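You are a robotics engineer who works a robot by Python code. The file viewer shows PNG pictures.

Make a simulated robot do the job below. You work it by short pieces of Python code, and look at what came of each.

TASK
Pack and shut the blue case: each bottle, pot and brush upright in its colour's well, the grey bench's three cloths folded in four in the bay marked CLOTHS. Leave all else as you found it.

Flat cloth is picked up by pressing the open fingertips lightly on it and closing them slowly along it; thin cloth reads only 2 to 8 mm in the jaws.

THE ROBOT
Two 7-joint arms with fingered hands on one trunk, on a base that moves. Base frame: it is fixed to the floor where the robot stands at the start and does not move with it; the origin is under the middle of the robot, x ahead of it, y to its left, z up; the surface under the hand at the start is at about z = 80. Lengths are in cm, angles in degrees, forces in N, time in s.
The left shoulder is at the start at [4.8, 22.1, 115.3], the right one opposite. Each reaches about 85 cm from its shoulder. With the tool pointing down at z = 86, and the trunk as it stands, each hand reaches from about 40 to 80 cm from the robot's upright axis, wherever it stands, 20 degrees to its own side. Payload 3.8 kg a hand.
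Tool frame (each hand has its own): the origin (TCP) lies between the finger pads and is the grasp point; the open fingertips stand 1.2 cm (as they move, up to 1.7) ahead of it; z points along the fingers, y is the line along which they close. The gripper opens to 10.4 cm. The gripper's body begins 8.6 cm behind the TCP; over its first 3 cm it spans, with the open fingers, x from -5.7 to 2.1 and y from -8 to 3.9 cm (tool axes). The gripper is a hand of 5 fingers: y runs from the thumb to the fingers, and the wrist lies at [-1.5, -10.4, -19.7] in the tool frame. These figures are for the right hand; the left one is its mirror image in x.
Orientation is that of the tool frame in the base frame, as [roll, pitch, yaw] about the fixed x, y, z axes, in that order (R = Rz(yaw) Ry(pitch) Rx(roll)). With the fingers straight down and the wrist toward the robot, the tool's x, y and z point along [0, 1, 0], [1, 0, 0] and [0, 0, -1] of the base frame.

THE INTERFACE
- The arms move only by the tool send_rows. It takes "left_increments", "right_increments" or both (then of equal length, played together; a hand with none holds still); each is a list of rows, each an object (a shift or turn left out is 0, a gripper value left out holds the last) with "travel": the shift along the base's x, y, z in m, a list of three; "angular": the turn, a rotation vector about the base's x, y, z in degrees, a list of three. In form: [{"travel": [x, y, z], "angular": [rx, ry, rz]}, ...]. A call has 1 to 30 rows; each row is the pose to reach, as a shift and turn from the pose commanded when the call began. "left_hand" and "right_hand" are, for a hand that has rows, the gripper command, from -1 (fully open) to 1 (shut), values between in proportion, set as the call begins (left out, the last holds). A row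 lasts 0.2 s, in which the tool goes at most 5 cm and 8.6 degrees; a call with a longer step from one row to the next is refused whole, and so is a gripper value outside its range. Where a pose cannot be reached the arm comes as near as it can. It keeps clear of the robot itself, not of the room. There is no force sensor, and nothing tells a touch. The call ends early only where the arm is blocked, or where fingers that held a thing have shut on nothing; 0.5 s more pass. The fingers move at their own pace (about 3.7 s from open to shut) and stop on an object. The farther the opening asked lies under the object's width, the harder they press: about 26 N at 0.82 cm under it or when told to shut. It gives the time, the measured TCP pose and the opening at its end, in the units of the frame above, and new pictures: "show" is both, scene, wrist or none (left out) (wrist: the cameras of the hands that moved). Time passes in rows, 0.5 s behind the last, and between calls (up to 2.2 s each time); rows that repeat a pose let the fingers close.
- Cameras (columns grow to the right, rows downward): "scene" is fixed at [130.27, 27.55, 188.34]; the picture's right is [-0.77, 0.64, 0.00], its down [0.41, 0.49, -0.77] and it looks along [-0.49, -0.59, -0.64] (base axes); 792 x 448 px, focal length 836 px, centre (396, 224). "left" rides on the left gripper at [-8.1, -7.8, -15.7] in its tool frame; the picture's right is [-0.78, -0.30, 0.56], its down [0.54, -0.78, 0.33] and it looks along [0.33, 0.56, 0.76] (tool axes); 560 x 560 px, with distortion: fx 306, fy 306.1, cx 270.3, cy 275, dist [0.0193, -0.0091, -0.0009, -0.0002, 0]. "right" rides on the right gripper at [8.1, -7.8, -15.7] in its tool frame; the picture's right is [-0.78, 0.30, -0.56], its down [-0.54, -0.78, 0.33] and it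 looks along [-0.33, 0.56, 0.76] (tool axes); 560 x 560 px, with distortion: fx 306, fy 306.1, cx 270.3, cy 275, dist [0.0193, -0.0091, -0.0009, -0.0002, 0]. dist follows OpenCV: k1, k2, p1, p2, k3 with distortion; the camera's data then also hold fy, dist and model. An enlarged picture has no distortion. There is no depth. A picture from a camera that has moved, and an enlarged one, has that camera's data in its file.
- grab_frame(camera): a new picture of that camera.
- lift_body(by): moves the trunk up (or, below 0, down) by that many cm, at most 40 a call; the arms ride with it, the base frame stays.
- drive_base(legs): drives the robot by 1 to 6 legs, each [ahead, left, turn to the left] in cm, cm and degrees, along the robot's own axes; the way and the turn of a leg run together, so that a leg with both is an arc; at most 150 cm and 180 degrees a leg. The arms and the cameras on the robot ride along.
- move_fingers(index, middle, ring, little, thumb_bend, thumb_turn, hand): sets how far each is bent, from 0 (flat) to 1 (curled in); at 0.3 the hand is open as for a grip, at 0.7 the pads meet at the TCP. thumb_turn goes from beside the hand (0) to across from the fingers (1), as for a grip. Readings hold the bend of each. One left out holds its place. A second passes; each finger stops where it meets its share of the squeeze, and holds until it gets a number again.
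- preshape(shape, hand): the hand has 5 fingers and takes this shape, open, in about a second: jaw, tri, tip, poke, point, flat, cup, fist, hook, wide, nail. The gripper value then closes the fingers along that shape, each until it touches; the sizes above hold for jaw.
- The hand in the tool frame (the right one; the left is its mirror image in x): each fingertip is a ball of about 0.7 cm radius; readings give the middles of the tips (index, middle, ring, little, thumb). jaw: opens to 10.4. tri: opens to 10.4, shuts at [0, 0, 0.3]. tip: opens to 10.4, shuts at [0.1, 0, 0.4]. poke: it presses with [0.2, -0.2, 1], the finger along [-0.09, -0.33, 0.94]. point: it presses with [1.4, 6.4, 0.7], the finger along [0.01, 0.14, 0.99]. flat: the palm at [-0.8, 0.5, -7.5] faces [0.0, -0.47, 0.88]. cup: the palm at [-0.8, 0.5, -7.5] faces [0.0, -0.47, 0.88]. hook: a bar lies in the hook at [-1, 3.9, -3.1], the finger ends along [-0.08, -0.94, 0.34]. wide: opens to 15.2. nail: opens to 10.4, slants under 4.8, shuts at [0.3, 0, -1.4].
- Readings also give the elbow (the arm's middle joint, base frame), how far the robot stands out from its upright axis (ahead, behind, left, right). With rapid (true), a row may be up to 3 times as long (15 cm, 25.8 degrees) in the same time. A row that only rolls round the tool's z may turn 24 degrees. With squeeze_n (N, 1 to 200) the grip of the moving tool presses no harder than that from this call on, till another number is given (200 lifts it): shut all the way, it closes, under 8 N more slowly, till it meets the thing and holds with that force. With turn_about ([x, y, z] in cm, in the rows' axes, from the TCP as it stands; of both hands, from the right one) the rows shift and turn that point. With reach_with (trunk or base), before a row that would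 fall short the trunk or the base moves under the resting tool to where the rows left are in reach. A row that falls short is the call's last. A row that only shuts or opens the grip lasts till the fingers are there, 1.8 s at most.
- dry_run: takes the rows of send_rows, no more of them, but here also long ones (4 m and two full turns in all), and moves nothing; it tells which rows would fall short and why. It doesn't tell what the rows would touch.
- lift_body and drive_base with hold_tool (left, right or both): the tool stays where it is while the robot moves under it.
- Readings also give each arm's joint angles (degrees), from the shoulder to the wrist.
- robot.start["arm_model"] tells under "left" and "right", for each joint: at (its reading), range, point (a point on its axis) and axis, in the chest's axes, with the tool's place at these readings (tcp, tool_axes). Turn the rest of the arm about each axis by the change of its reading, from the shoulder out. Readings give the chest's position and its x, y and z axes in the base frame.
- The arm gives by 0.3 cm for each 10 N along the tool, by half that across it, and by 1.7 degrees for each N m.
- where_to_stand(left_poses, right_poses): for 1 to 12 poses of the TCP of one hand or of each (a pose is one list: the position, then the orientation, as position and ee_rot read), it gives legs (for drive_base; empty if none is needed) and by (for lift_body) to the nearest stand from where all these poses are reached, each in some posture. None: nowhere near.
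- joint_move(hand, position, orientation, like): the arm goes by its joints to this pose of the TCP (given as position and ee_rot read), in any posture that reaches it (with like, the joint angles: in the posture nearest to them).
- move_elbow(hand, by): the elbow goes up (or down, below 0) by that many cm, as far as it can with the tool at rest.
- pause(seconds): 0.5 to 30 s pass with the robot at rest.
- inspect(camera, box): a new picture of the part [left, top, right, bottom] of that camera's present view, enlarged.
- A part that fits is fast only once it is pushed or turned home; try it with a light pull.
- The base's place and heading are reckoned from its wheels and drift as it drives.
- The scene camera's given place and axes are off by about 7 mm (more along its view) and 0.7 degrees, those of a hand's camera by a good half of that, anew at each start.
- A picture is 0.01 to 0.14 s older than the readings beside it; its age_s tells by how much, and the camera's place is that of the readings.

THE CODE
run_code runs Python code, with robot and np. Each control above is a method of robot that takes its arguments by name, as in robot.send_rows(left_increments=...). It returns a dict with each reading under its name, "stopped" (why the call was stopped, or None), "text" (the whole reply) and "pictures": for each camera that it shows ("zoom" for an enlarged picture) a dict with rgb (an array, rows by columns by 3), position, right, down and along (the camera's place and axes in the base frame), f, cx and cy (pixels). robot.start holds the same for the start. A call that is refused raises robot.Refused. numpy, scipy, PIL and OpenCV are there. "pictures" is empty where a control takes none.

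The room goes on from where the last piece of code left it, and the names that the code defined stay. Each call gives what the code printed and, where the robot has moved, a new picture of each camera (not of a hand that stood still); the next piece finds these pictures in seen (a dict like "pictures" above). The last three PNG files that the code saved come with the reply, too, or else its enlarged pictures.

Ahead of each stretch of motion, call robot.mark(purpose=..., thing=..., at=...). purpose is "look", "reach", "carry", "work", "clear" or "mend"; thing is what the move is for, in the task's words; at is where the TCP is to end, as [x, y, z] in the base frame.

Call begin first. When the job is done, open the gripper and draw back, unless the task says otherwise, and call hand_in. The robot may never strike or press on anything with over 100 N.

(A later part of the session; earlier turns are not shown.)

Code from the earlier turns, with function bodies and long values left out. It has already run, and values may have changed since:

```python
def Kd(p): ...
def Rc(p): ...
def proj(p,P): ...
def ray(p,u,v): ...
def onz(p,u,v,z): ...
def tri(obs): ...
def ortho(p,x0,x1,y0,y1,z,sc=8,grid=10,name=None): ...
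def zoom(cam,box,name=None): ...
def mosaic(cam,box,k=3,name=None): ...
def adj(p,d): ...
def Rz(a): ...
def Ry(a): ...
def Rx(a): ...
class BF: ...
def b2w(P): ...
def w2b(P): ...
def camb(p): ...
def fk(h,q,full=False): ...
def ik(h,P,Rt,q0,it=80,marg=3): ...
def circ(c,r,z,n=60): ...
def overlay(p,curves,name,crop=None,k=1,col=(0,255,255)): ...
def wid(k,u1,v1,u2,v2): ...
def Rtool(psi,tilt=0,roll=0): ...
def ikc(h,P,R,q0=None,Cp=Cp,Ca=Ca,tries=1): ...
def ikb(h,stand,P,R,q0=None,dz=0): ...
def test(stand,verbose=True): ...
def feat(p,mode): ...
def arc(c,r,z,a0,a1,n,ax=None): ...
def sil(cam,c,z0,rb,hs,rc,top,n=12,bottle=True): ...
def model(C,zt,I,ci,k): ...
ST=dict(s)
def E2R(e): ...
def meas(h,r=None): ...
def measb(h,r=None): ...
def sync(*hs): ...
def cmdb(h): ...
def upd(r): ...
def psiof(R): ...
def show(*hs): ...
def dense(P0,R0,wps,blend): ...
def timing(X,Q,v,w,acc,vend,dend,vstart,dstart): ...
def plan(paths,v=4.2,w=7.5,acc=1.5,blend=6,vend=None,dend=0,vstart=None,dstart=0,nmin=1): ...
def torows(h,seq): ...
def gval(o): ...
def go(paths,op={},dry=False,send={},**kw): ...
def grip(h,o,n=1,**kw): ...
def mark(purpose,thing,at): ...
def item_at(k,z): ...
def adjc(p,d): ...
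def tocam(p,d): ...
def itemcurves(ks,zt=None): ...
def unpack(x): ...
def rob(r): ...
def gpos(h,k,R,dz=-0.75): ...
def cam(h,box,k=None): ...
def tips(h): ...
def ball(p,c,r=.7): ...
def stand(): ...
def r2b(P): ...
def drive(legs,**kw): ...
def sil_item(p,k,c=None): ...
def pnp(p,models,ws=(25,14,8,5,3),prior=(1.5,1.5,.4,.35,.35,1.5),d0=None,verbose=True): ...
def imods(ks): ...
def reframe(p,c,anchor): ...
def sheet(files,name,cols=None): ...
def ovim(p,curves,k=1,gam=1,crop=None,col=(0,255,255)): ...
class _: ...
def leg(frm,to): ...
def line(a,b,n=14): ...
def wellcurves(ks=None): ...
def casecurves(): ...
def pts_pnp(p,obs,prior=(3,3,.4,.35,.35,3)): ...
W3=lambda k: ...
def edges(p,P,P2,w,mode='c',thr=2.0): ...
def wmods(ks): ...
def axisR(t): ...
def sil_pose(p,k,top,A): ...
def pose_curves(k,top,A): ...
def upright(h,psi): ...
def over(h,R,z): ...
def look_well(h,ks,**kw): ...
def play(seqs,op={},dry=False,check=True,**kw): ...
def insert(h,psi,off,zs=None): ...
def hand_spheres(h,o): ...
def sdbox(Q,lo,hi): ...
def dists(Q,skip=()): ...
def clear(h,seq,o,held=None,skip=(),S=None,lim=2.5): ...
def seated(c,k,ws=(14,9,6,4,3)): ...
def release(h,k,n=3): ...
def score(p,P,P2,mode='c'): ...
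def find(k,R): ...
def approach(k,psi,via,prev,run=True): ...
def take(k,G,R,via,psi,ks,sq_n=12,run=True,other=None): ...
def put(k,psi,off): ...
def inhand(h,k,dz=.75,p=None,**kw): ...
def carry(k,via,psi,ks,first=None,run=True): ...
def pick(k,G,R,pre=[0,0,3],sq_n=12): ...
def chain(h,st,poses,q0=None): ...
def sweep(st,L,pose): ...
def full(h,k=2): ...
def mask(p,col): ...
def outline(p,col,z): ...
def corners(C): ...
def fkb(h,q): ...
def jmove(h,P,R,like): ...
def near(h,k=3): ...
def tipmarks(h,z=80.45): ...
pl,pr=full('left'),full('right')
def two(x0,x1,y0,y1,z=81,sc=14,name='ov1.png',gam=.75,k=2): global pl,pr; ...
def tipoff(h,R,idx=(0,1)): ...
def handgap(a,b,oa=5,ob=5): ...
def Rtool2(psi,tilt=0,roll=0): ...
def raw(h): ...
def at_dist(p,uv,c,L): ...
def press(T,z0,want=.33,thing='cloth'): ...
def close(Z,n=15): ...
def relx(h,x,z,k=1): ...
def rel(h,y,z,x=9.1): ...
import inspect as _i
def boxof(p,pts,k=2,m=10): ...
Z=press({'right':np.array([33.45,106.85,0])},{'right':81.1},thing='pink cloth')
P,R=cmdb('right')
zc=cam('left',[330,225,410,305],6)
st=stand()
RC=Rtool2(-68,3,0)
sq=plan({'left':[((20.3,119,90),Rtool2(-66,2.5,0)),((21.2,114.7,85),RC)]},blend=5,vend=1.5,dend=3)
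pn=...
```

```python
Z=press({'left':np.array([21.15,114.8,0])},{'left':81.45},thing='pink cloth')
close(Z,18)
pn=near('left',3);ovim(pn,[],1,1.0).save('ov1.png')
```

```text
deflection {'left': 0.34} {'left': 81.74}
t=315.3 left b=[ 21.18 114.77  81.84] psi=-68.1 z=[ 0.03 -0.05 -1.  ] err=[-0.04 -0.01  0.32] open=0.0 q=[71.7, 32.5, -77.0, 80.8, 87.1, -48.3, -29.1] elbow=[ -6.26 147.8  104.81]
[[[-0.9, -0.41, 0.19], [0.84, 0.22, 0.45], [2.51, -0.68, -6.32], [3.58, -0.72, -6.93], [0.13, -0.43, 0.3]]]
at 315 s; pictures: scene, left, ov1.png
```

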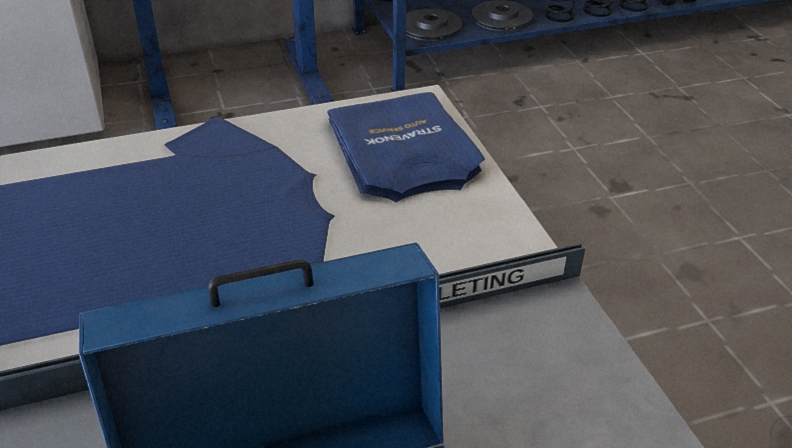

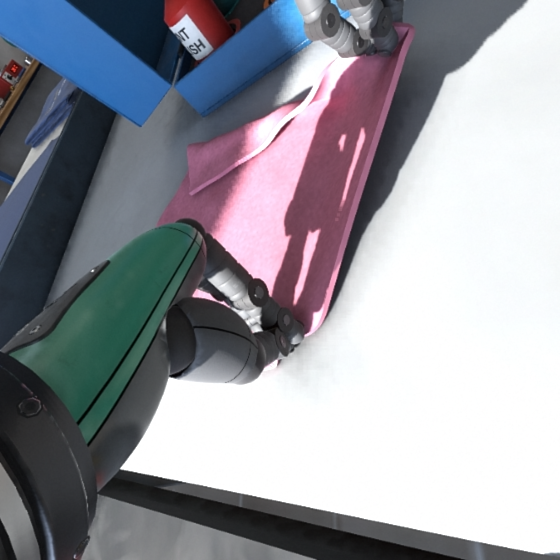

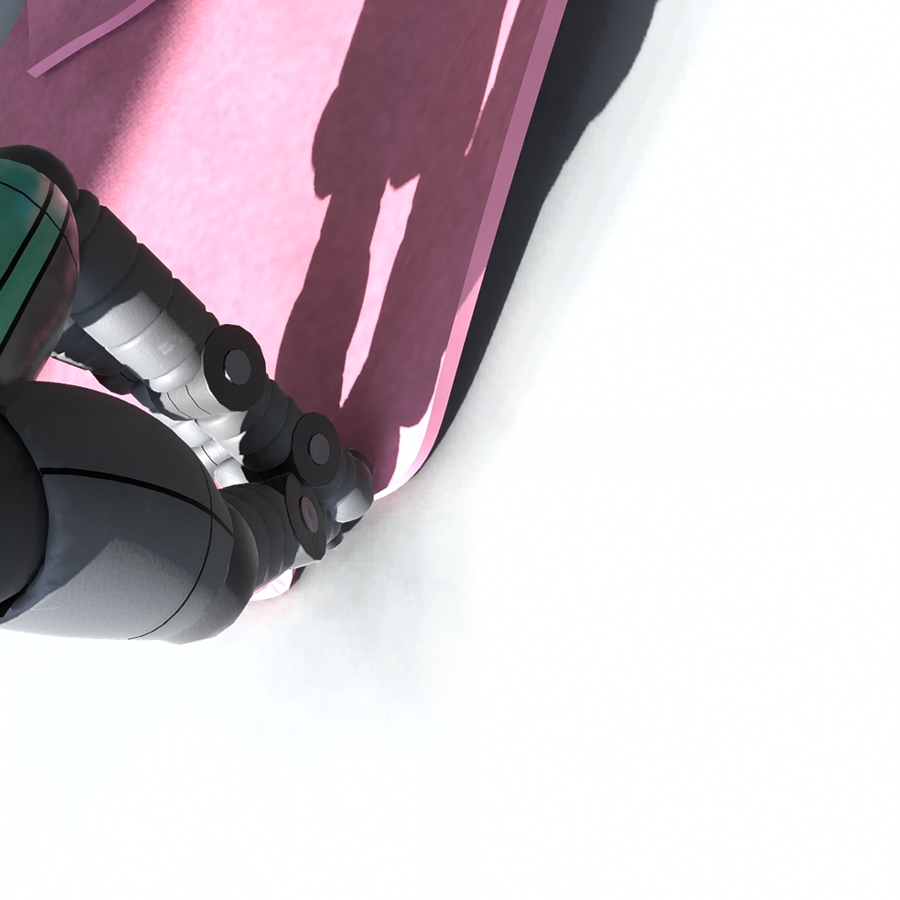

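```python
pr=full('right',1);uv=proj(pr,np.array([measb('left')[0]]))[0];print(uv)
z1=cam('right',[int(uv[0]-45),int(uv[1]-45),int(uv[0]+45),int(uv[1]+45)],8);ovim(z1,[],1.4,.9).save('ov1.png')
z2=cam('left',[240,300,330,390],8);ovim(z2,[],1.4,.8).save('ov2.png')
```

```text
[245.49 130.96]
at 315 s; pictures: ov1.png, ov2.png
```

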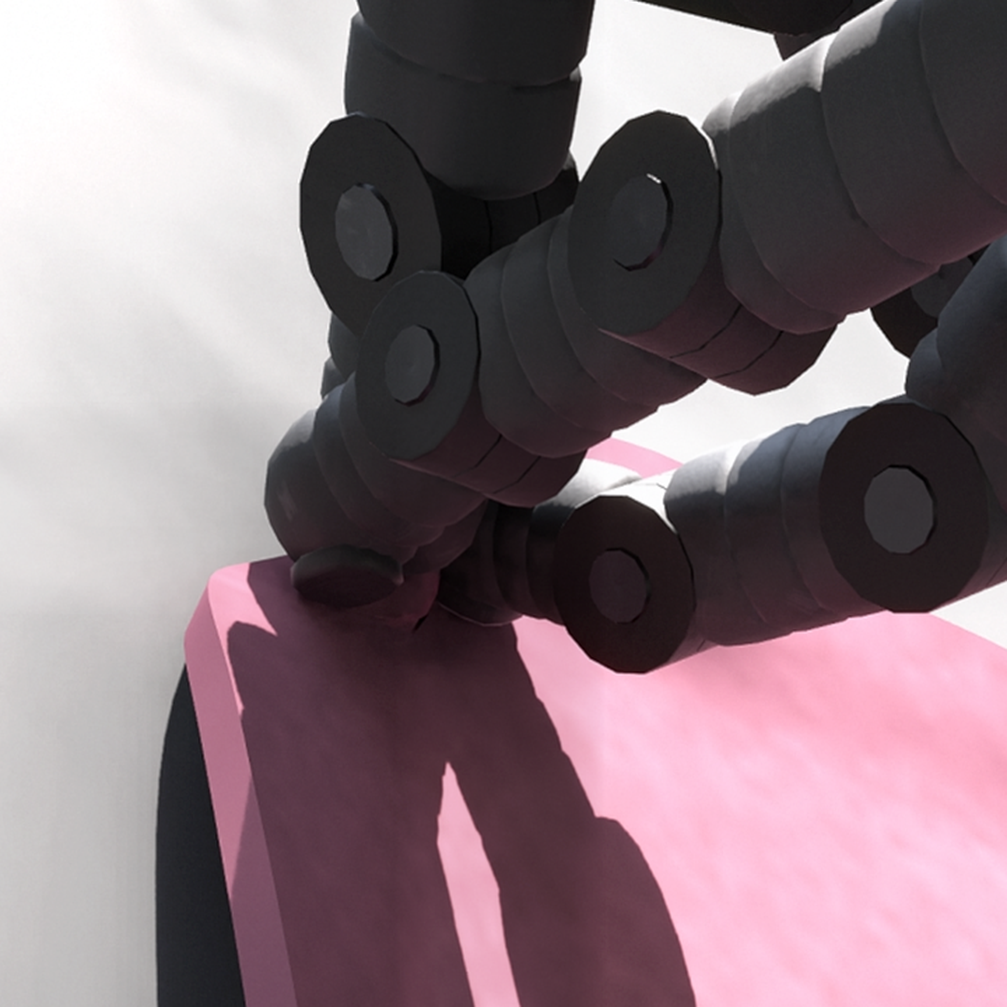

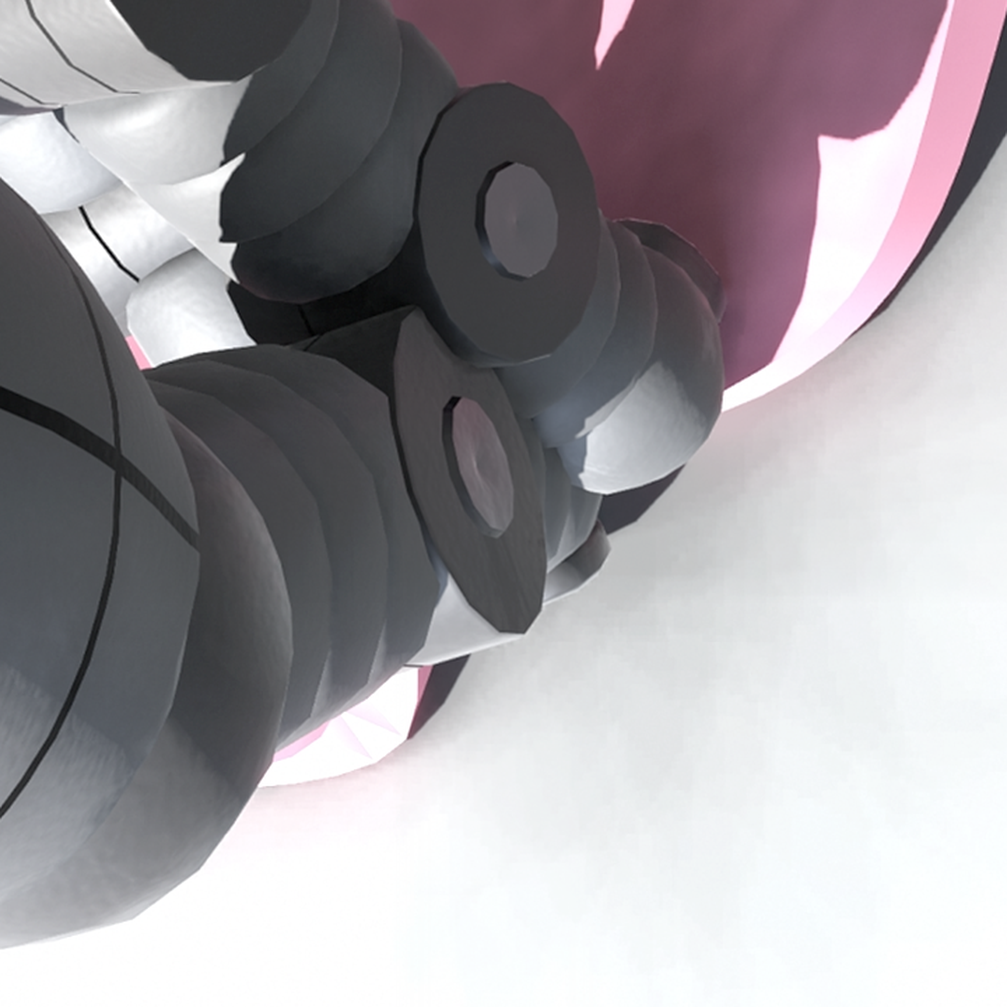

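```python
mark('work','pink cloth',[12,96,88])
go({'right':[((12,96.5,87.5),Rtool2(30,4,0))],'left':[((20.3,114.8,87.7),Rtool2(-60,3,0))]},v=2,vstart=.8,dstart=1.5)
show('left','right');print(ST['left_fingertips'])
pr=full('right',1);uv=proj(pr,np.array([measb('left')[0]]))[0];print(uv)
z1=cam('right',[int(uv[0]-60),int(uv[1]-50),int(uv[0]+60),int(uv[1]+70)],6);z2=cam('left',[220,290,340,410],6)
sheet([ovim(z1,[],1.1,.9),ovim(z2,[],1.1,.9)],'ov1.png')
```

```text
t=317.1 left b=[ 20.29 114.92  87.68] psi=-59.9 z=[ 0.03 -0.05 -1.  ] err=[ 0.11 -0.03 -0.02] open=0.0 q=[77.1, 37.2, -77.6, 91.5, 80.3, -50.5, -9.8] elbow=[ -6.43 149.85 107.51]
t=317.1 right b=[12.02 96.57 87.51] psi=30.0 z=[ 0.06  0.04 -1.  ] err=[ 0.06 -0.04  0.01] open=0.0 q=[87.1, 69.8, -95.8, 125.6, 52.4, -44.6, 40.0] elbow=[-17.34  63.9  113.  ]
[[-0.94, 0.08, 0.36], [1.05, 0.3, 0.27], [2.49, -0.63, -5.99], [3.7, -0.73, -6.6], [0.06, -0.26, 0.08]]
[215.62  92.59]
at 317 s; pictures: scene, right, left, ov1.png
```

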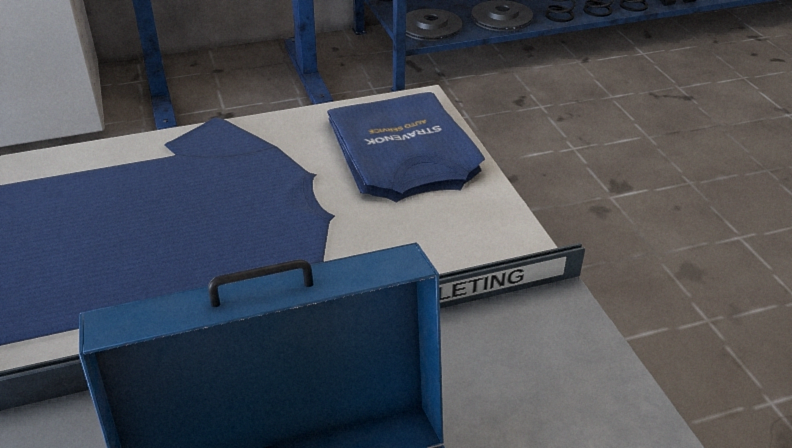

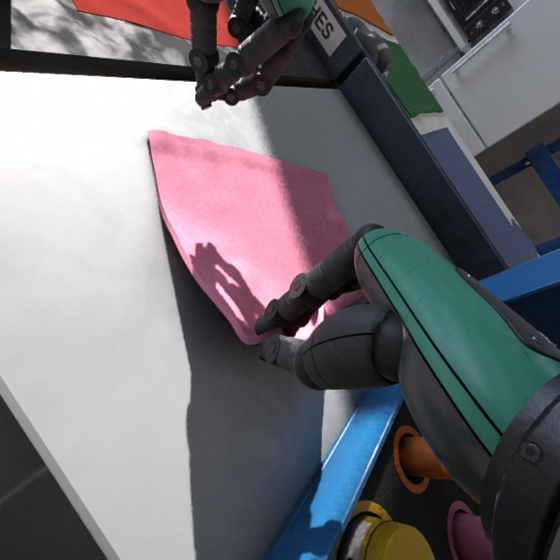

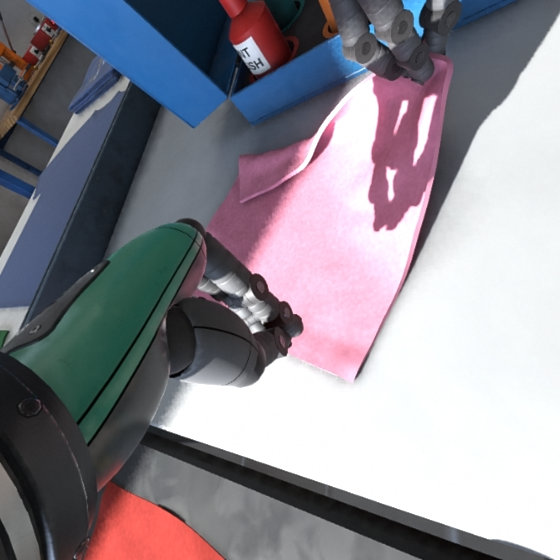

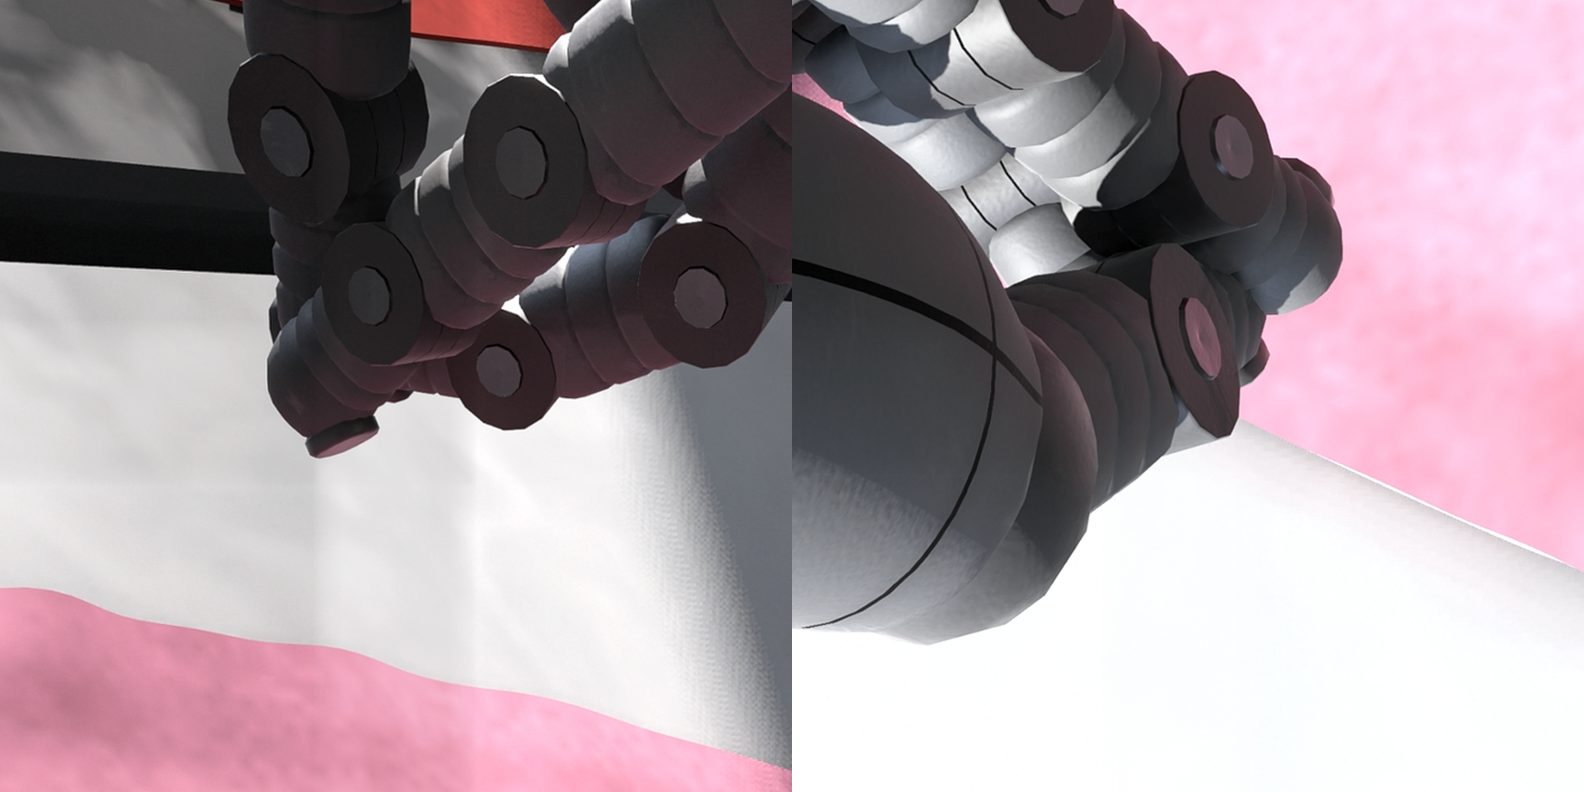

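```python
two(5,50,85,122,80.55,19,name='ov2.png',gam=1.1)
o=outline(pl,'pink',80.55);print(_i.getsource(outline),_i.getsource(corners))
print(onz(pl,355*2,380.5*2,80.5),onz(pr,149*2,131*2,80.5))
```

```text
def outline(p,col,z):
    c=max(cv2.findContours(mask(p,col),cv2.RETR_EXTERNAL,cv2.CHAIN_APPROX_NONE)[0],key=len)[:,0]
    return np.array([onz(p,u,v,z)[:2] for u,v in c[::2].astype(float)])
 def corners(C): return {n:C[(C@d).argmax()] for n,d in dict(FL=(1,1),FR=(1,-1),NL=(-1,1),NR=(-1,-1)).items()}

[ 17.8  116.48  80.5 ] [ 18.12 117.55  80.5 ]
at 317 s; pictures: ov2.png
```

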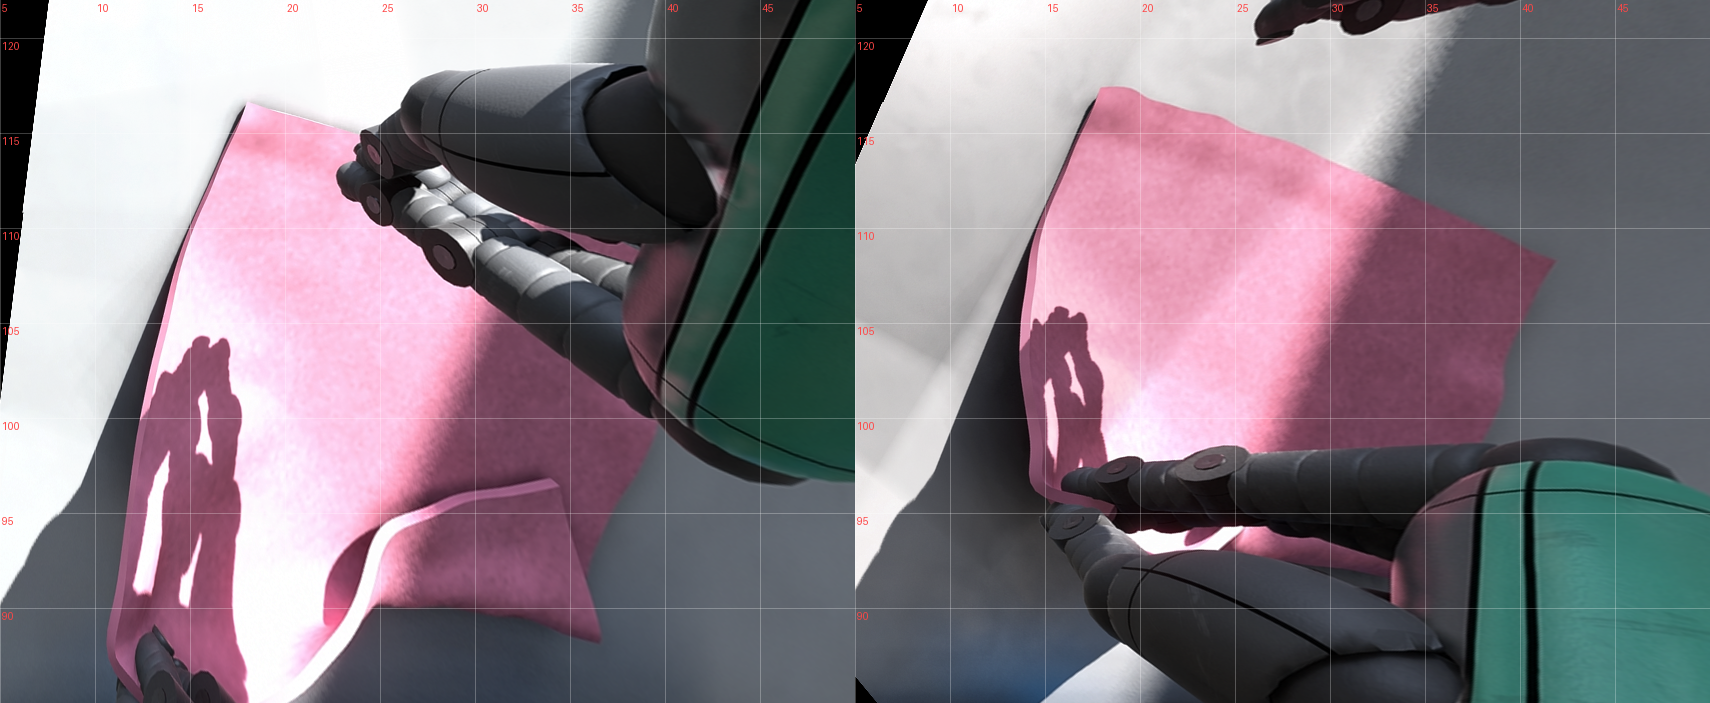

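```python
mark('mend','pink cloth',[19.8,112.85,81.5])
RC=Rtool2(-64,1.7,-4)
go({'left':[((19.8,112.85,83.6),RC)]},{'left':5.1},v=1.0,nmin=6)
show('left')
Z=press({'left':np.array([19.8,112.85,0])},{'left':81.45},thing='pink cloth')
tp=tips('left')[[0,1,4]];print(tp)
pn=near('left',3);I1=ovim(pn,[[t] for t in tp],1,1.1)
I1.save('ov1.png')
```

```text
t=319.0 left b=[ 19.84 112.9   83.55] psi=-64.0 z=[-0.05 -0.06 -1.  ] err=[ 0.03 -0.05 -0.05] open=5.17 q=[73.6, 31.4, -77.6, 83.1, 85.5, -50.8, -18.9] elbow=[ -5.7  147.25 105.47]
deflection {'left': 0.42} {'left': 81.82}
[[ 20.45 109.56  81.73]
 [ 22.03 110.39  81.45]
 [ 18.36 115.89  81.36]]
at 320 s; pictures: scene, left, ov1.png
```

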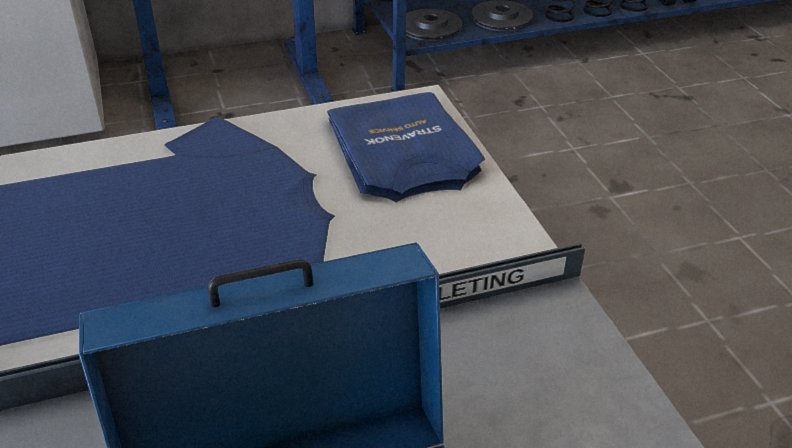

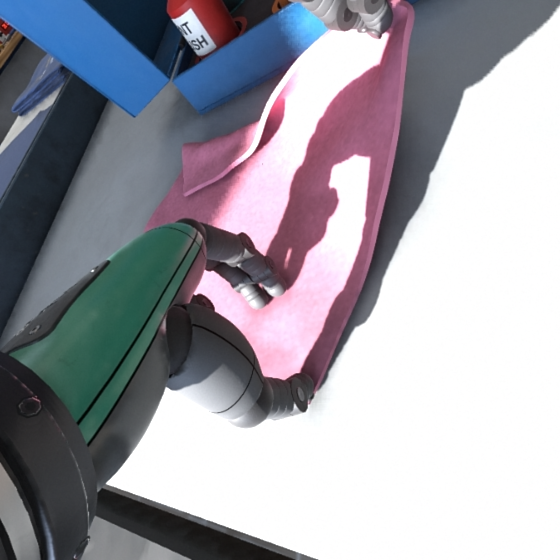

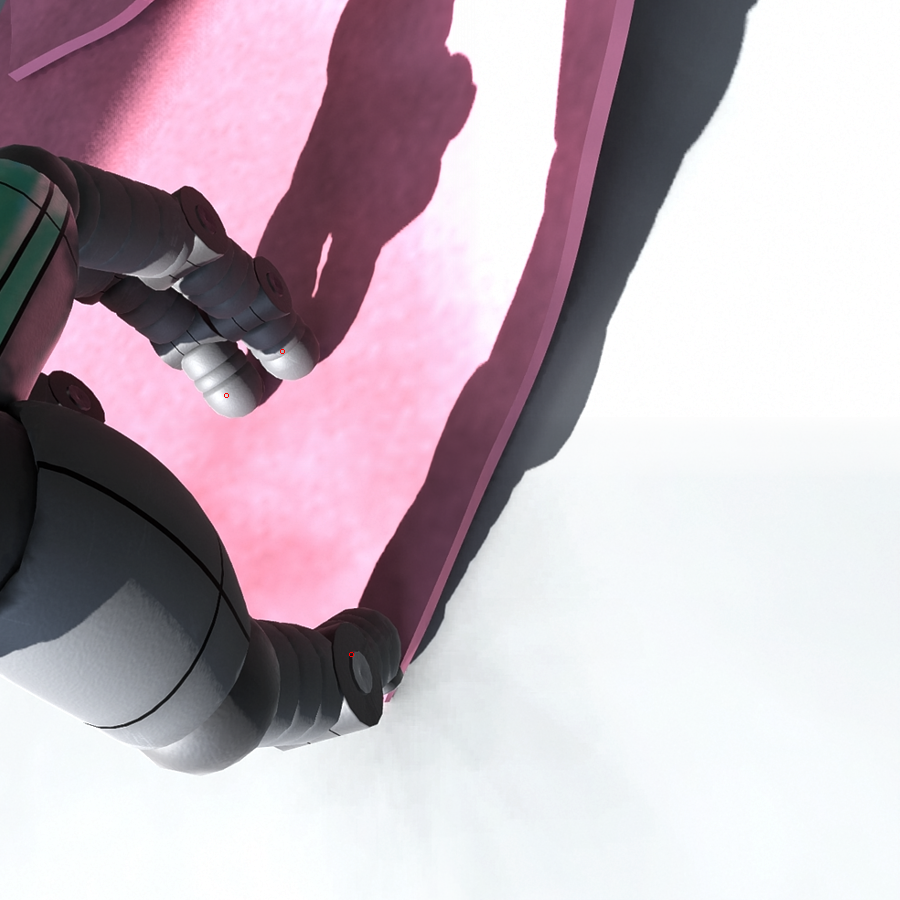

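```python
Pr,Rr=cmdb('right');Rl=cmdb('left')[1]
f=[.12,.3,.5,.68,.82,.93,1,1,1]
play({'left':[(Z['left']+[0,0,.06*min(1,i/3)],Rl) for i in range(9)],'right':[(Pr+np.array([.6,2.8,-3])*a,Rr) for a in f]},{'left':0},squeeze_n=18)
show('left','right');print(ST['left_fingertips'],ST['right_fingertips'])
pr=full('right',1);uv=proj(pr,np.array([measb('left')[0]]))[0];print(uv)
z1=cam('right',[int(uv[0]-50),int(uv[1]-50),int(uv[0]+50),int(uv[1]+50)],7);z2=cam('left',[220,290,340,410],6)
sheet([ovim(z1,[],1.1,.9),ovim(z2,[],1.1,.9)],'ov1.png')
```

```text
t=322.6 left b=[ 19.88 112.87  81.85] psi=-64.0 z=[-0.05 -0.06 -1.  ] err=[-0.01 -0.08  0.25] open=0.91 q=[71.9, 30.7, -77.7, 81.5, 84.9, -49.3, -20.3] elbow=[ -5.84 146.99 104.7 ]
t=322.6 right b=[12.64 99.34 84.55] psi=30.1 z=[ 0.06  0.04 -1.  ] err=[ 0.03 -0.05  0.05] open=0.0 q=[82.9, 63.1, -96.2, 122.1, 44.9, -44.5, 46.2] elbow=[-14.65  65.62 111.41]
[[-0.96, 0.87, 0.41], [0.9, 0.93, 0.24], [2.47, -0.76, -5.44], [3.61, -0.8, -6.15], [0.01, -1.42, 0.31]] [[0.63, 0.35, 0.36], [-0.72, 0.48, 0.41], [-2.5, -0.45, -6.57], [-3.73, -0.55, -7.13], [-0.11, -0.69, 0.45]]
[222.69 166.43]
at 323 s; pictures: scene, right, left, ov1.png
```

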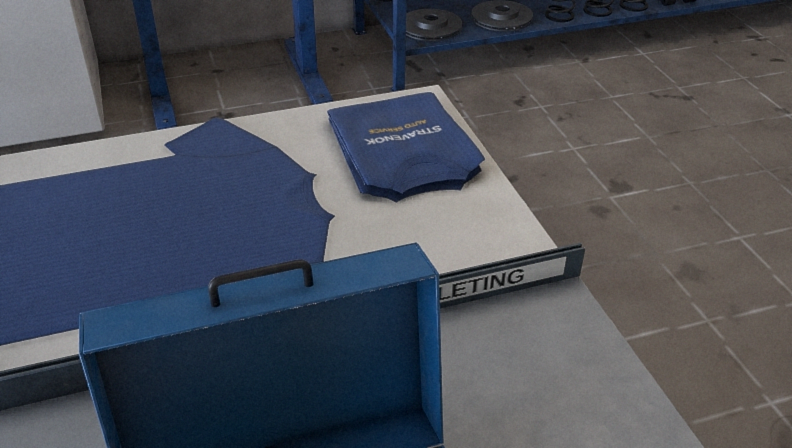

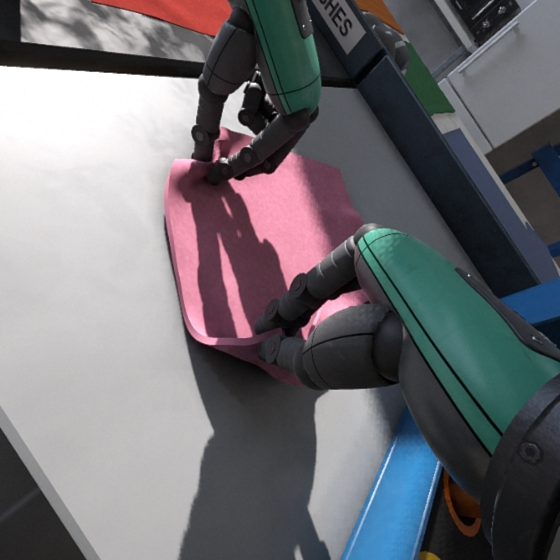

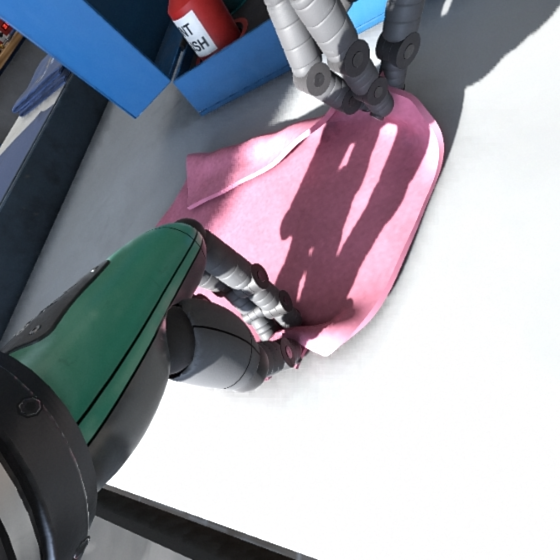

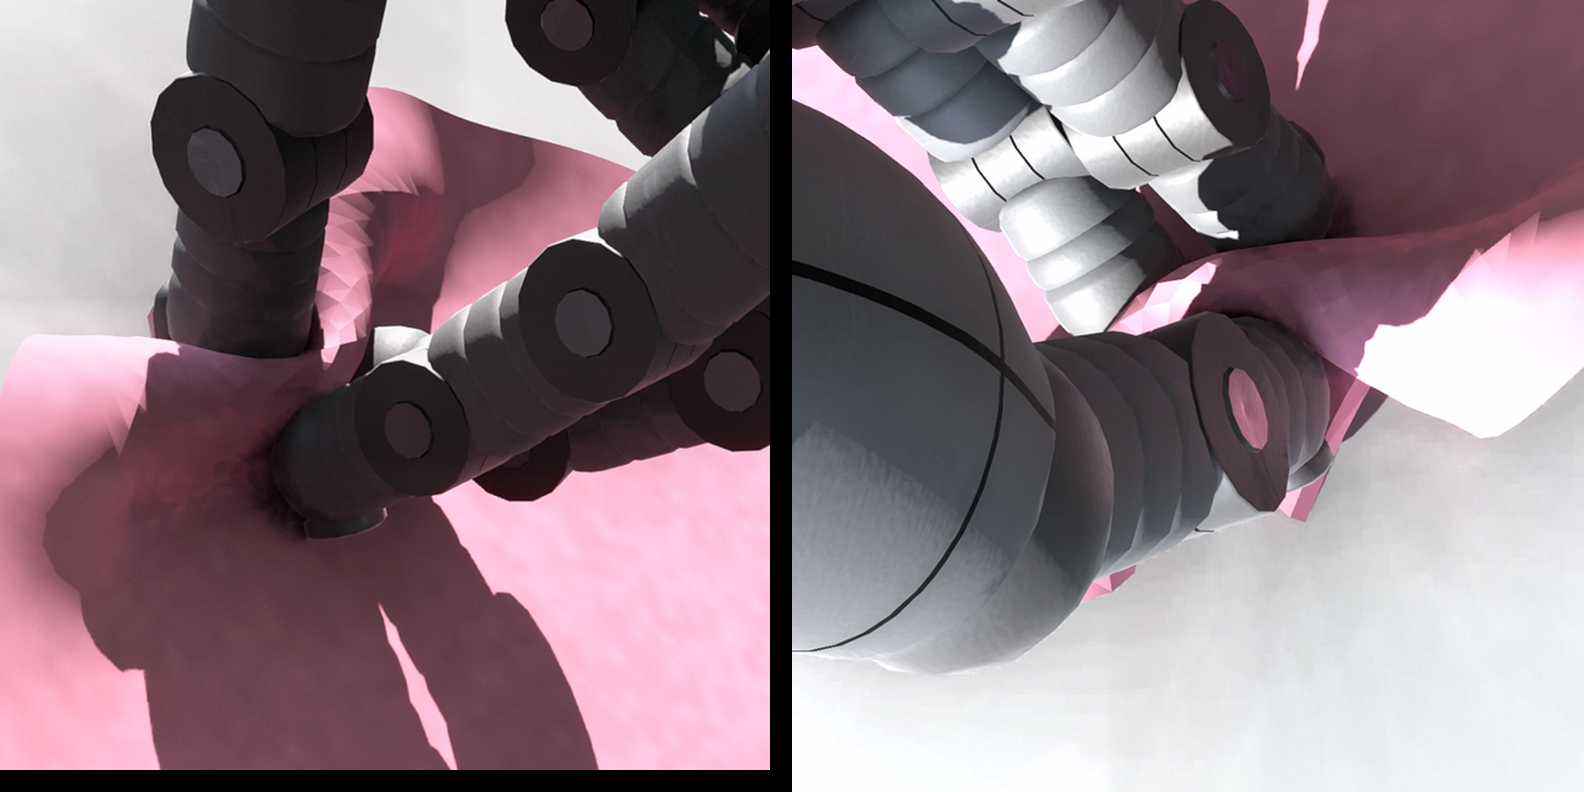

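```python
RH={'right':Rtool2(16,3,13),'left':Rtool2(-18,3,-13)}
Pl,Rl=cmdb('left')
sq=plan({'right':[((12.5,99,88),Rtool2(28,4,3)),((12,100,98),Rtool2(20,3,10)),((10.5,101.7,108),RH['right'])],
         'left':[(Pl+[-.7,.9,4],Rtool2(-58,2,-5)),((14.5,117.2,95.5),Rtool2(-34,3,-10)),((10.5,119.5,105.7),RH['left'])]},v=2.8,vstart=.7,dstart=1.5,blend=4)
print([round(float(np.linalg.norm(a[0]-b[0])),1) for a,b in zip(sq['right'],sq['left'])])
g=handgap(sq['right'],sq['left'],0,0)
st=stand()
for h in sq: print(chain(h,st,sq[h][::3]+sq[h][-1:]))
if g>2:
    mark('work','pink cloth',[10.5,101.7,108])
    play(sq);show('left','right')
sheet([ovim(full('left',2),[],.75,.9),ovim(full('right',2),[],.75,.9)],'ov1.png')
```

```text
[15.7, 15.9, 16.0, 16.3, 16.5, 16.8, 17.1, 17.4, 17.6, 17.7, 17.8, 17.9, 17.9]
hand gap 7.7 (np.int64(7), np.int64(7))
0.0/j4:21 0.0/j4:20 0.0/j4:17 0.0/j4:16 0.0/j4:17 0.0/j4:17
0.0/j2:55 0.0/j4:52 0.0/j4:34 0.0/j4:22 0.0/j4:17 0.0/j4:17
t=326.1 left b=[ 10.48 119.61 105.64] psi=-17.2 z=[-0.02 -0.23 -0.97] err=[ 0.11 -0.02 -0.06] open=0.0 q=[89.3, 56.3, -65.7, 127.4, 71.7, -73.1, 57.8] elbow=[-11.69 157.31 114.31]
t=326.1 right b=[ 10.52 101.76 107.98] psi=15.5 z=[-0.02  0.23 -0.97] err=[ 0.05 -0.04 -0.02] open=0.0 q=[105.3, 63.9, -78.0, 127.2, 80.8, -68.4, 55.8] elbow=[-14.67  65.4  118.4 ]
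at 329 s; pictures: scene, right, left, ov1.png
```

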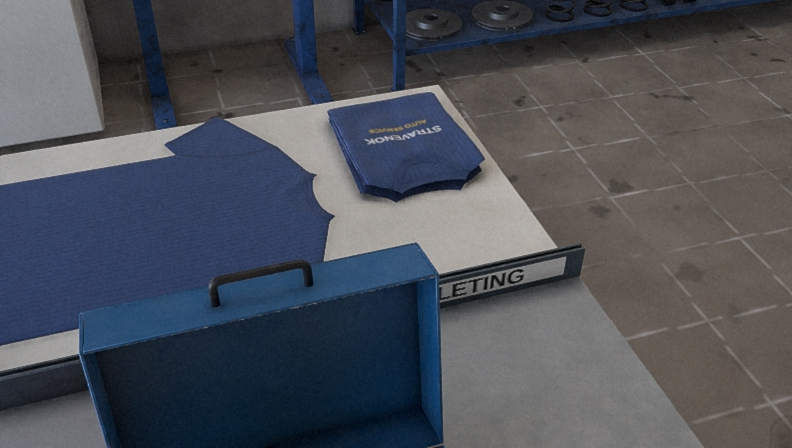

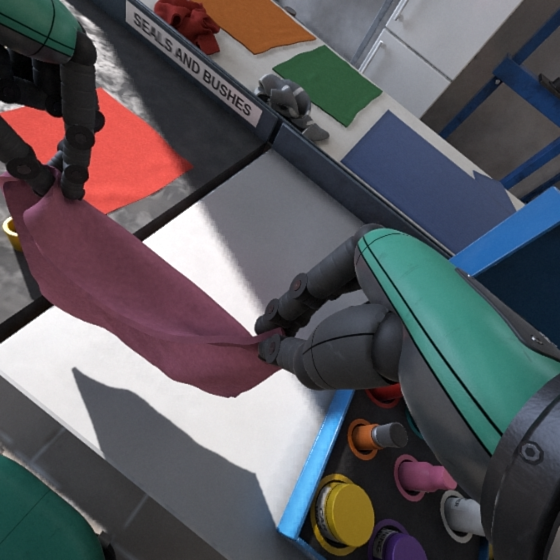

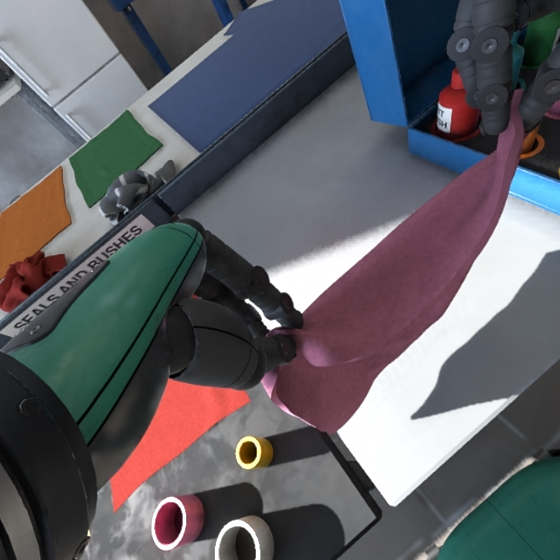

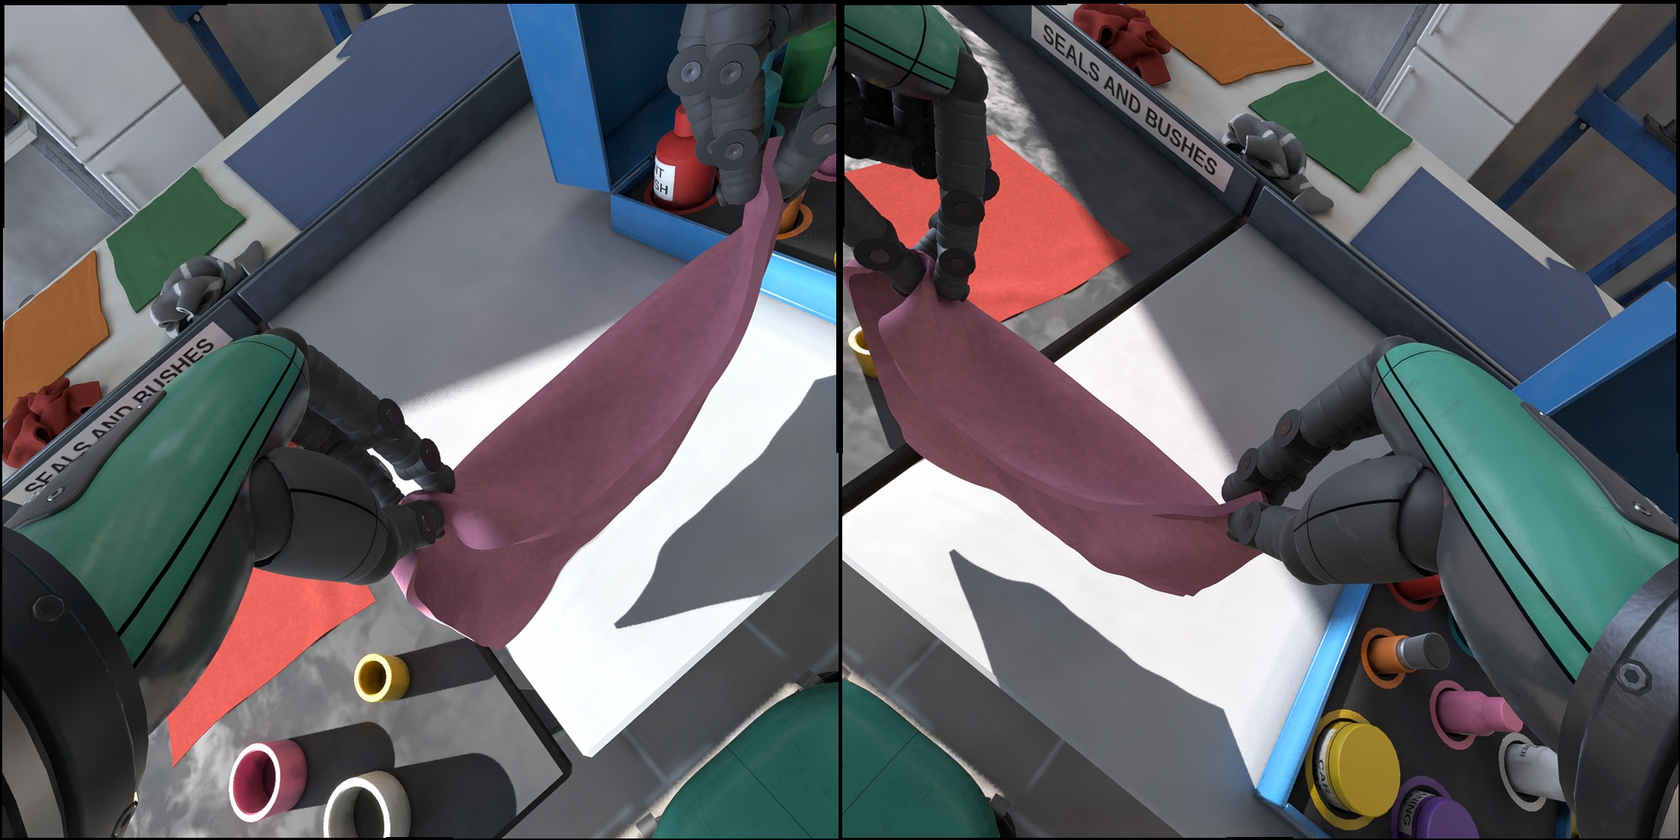

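```python
st=stand();tgt=np.array([-41.3,105.0,0]);L=leg(st,tgt);print(L)
yr,yl=94.6,112.4
def P2(x,z,lean=0,dx=0): return {'right':((x,yr,z),Ry(lean)@RH['right']),'left':((x+dx,yl,z-2.3),Ry(lean)@RH['left'])}
W=[P2(-3,105,14),P2(-3.6,99.5,15),P2(4,95,6),P2(13,92.6,0),P2(23,91.5,0)]
for h in ('right','left'): print(h,chain(h,tgt,[w[h] for w in W]))
mark('carry','pink cloth',[4,94.6,108])
drive([L]);show('left','right')
sheet([ovim(full('left',2),[],.75,.9),ovim(full('right',2),[],.75,.9)],'ov1.png')
```

```text
[-6.5, -7.2, 0.1]
right 0.0/j4:11 0.0/j4:8 0.0/j4:17 0.0/j4:34 0.0/j3:58
left 0.0/j4:11 0.0/j4:9 0.0/j4:19 0.0/j4:36 0.0/j2:58
stand [-40.88 105.26   0.26] [166.18, 22.19, -109.5] [50.0, 39.0, 52.0, 54.0]
t=330.6 left b=[  4.02 112.37 105.69] psi=-17.2 z=[-0.02 -0.23 -0.97] err=[0. 0. 0.] open=0.0 q=[89.3, 56.3, -65.7, 127.3, 71.7, -73.1, 57.7] elbow=[-18.13 150.12 114.32]
t=330.6 right b=[  4.03  94.54 108.03] psi=15.6 z=[-0.01  0.23 -0.97] err=[0. 0. 0.] open=0.0 q=[105.3, 63.9, -78.0, 127.2, 80.8, -68.4, 55.8] elbow=[-20.99  58.13 118.4 ]
at 334 s; pictures: scene, right, left, ov1.png
```

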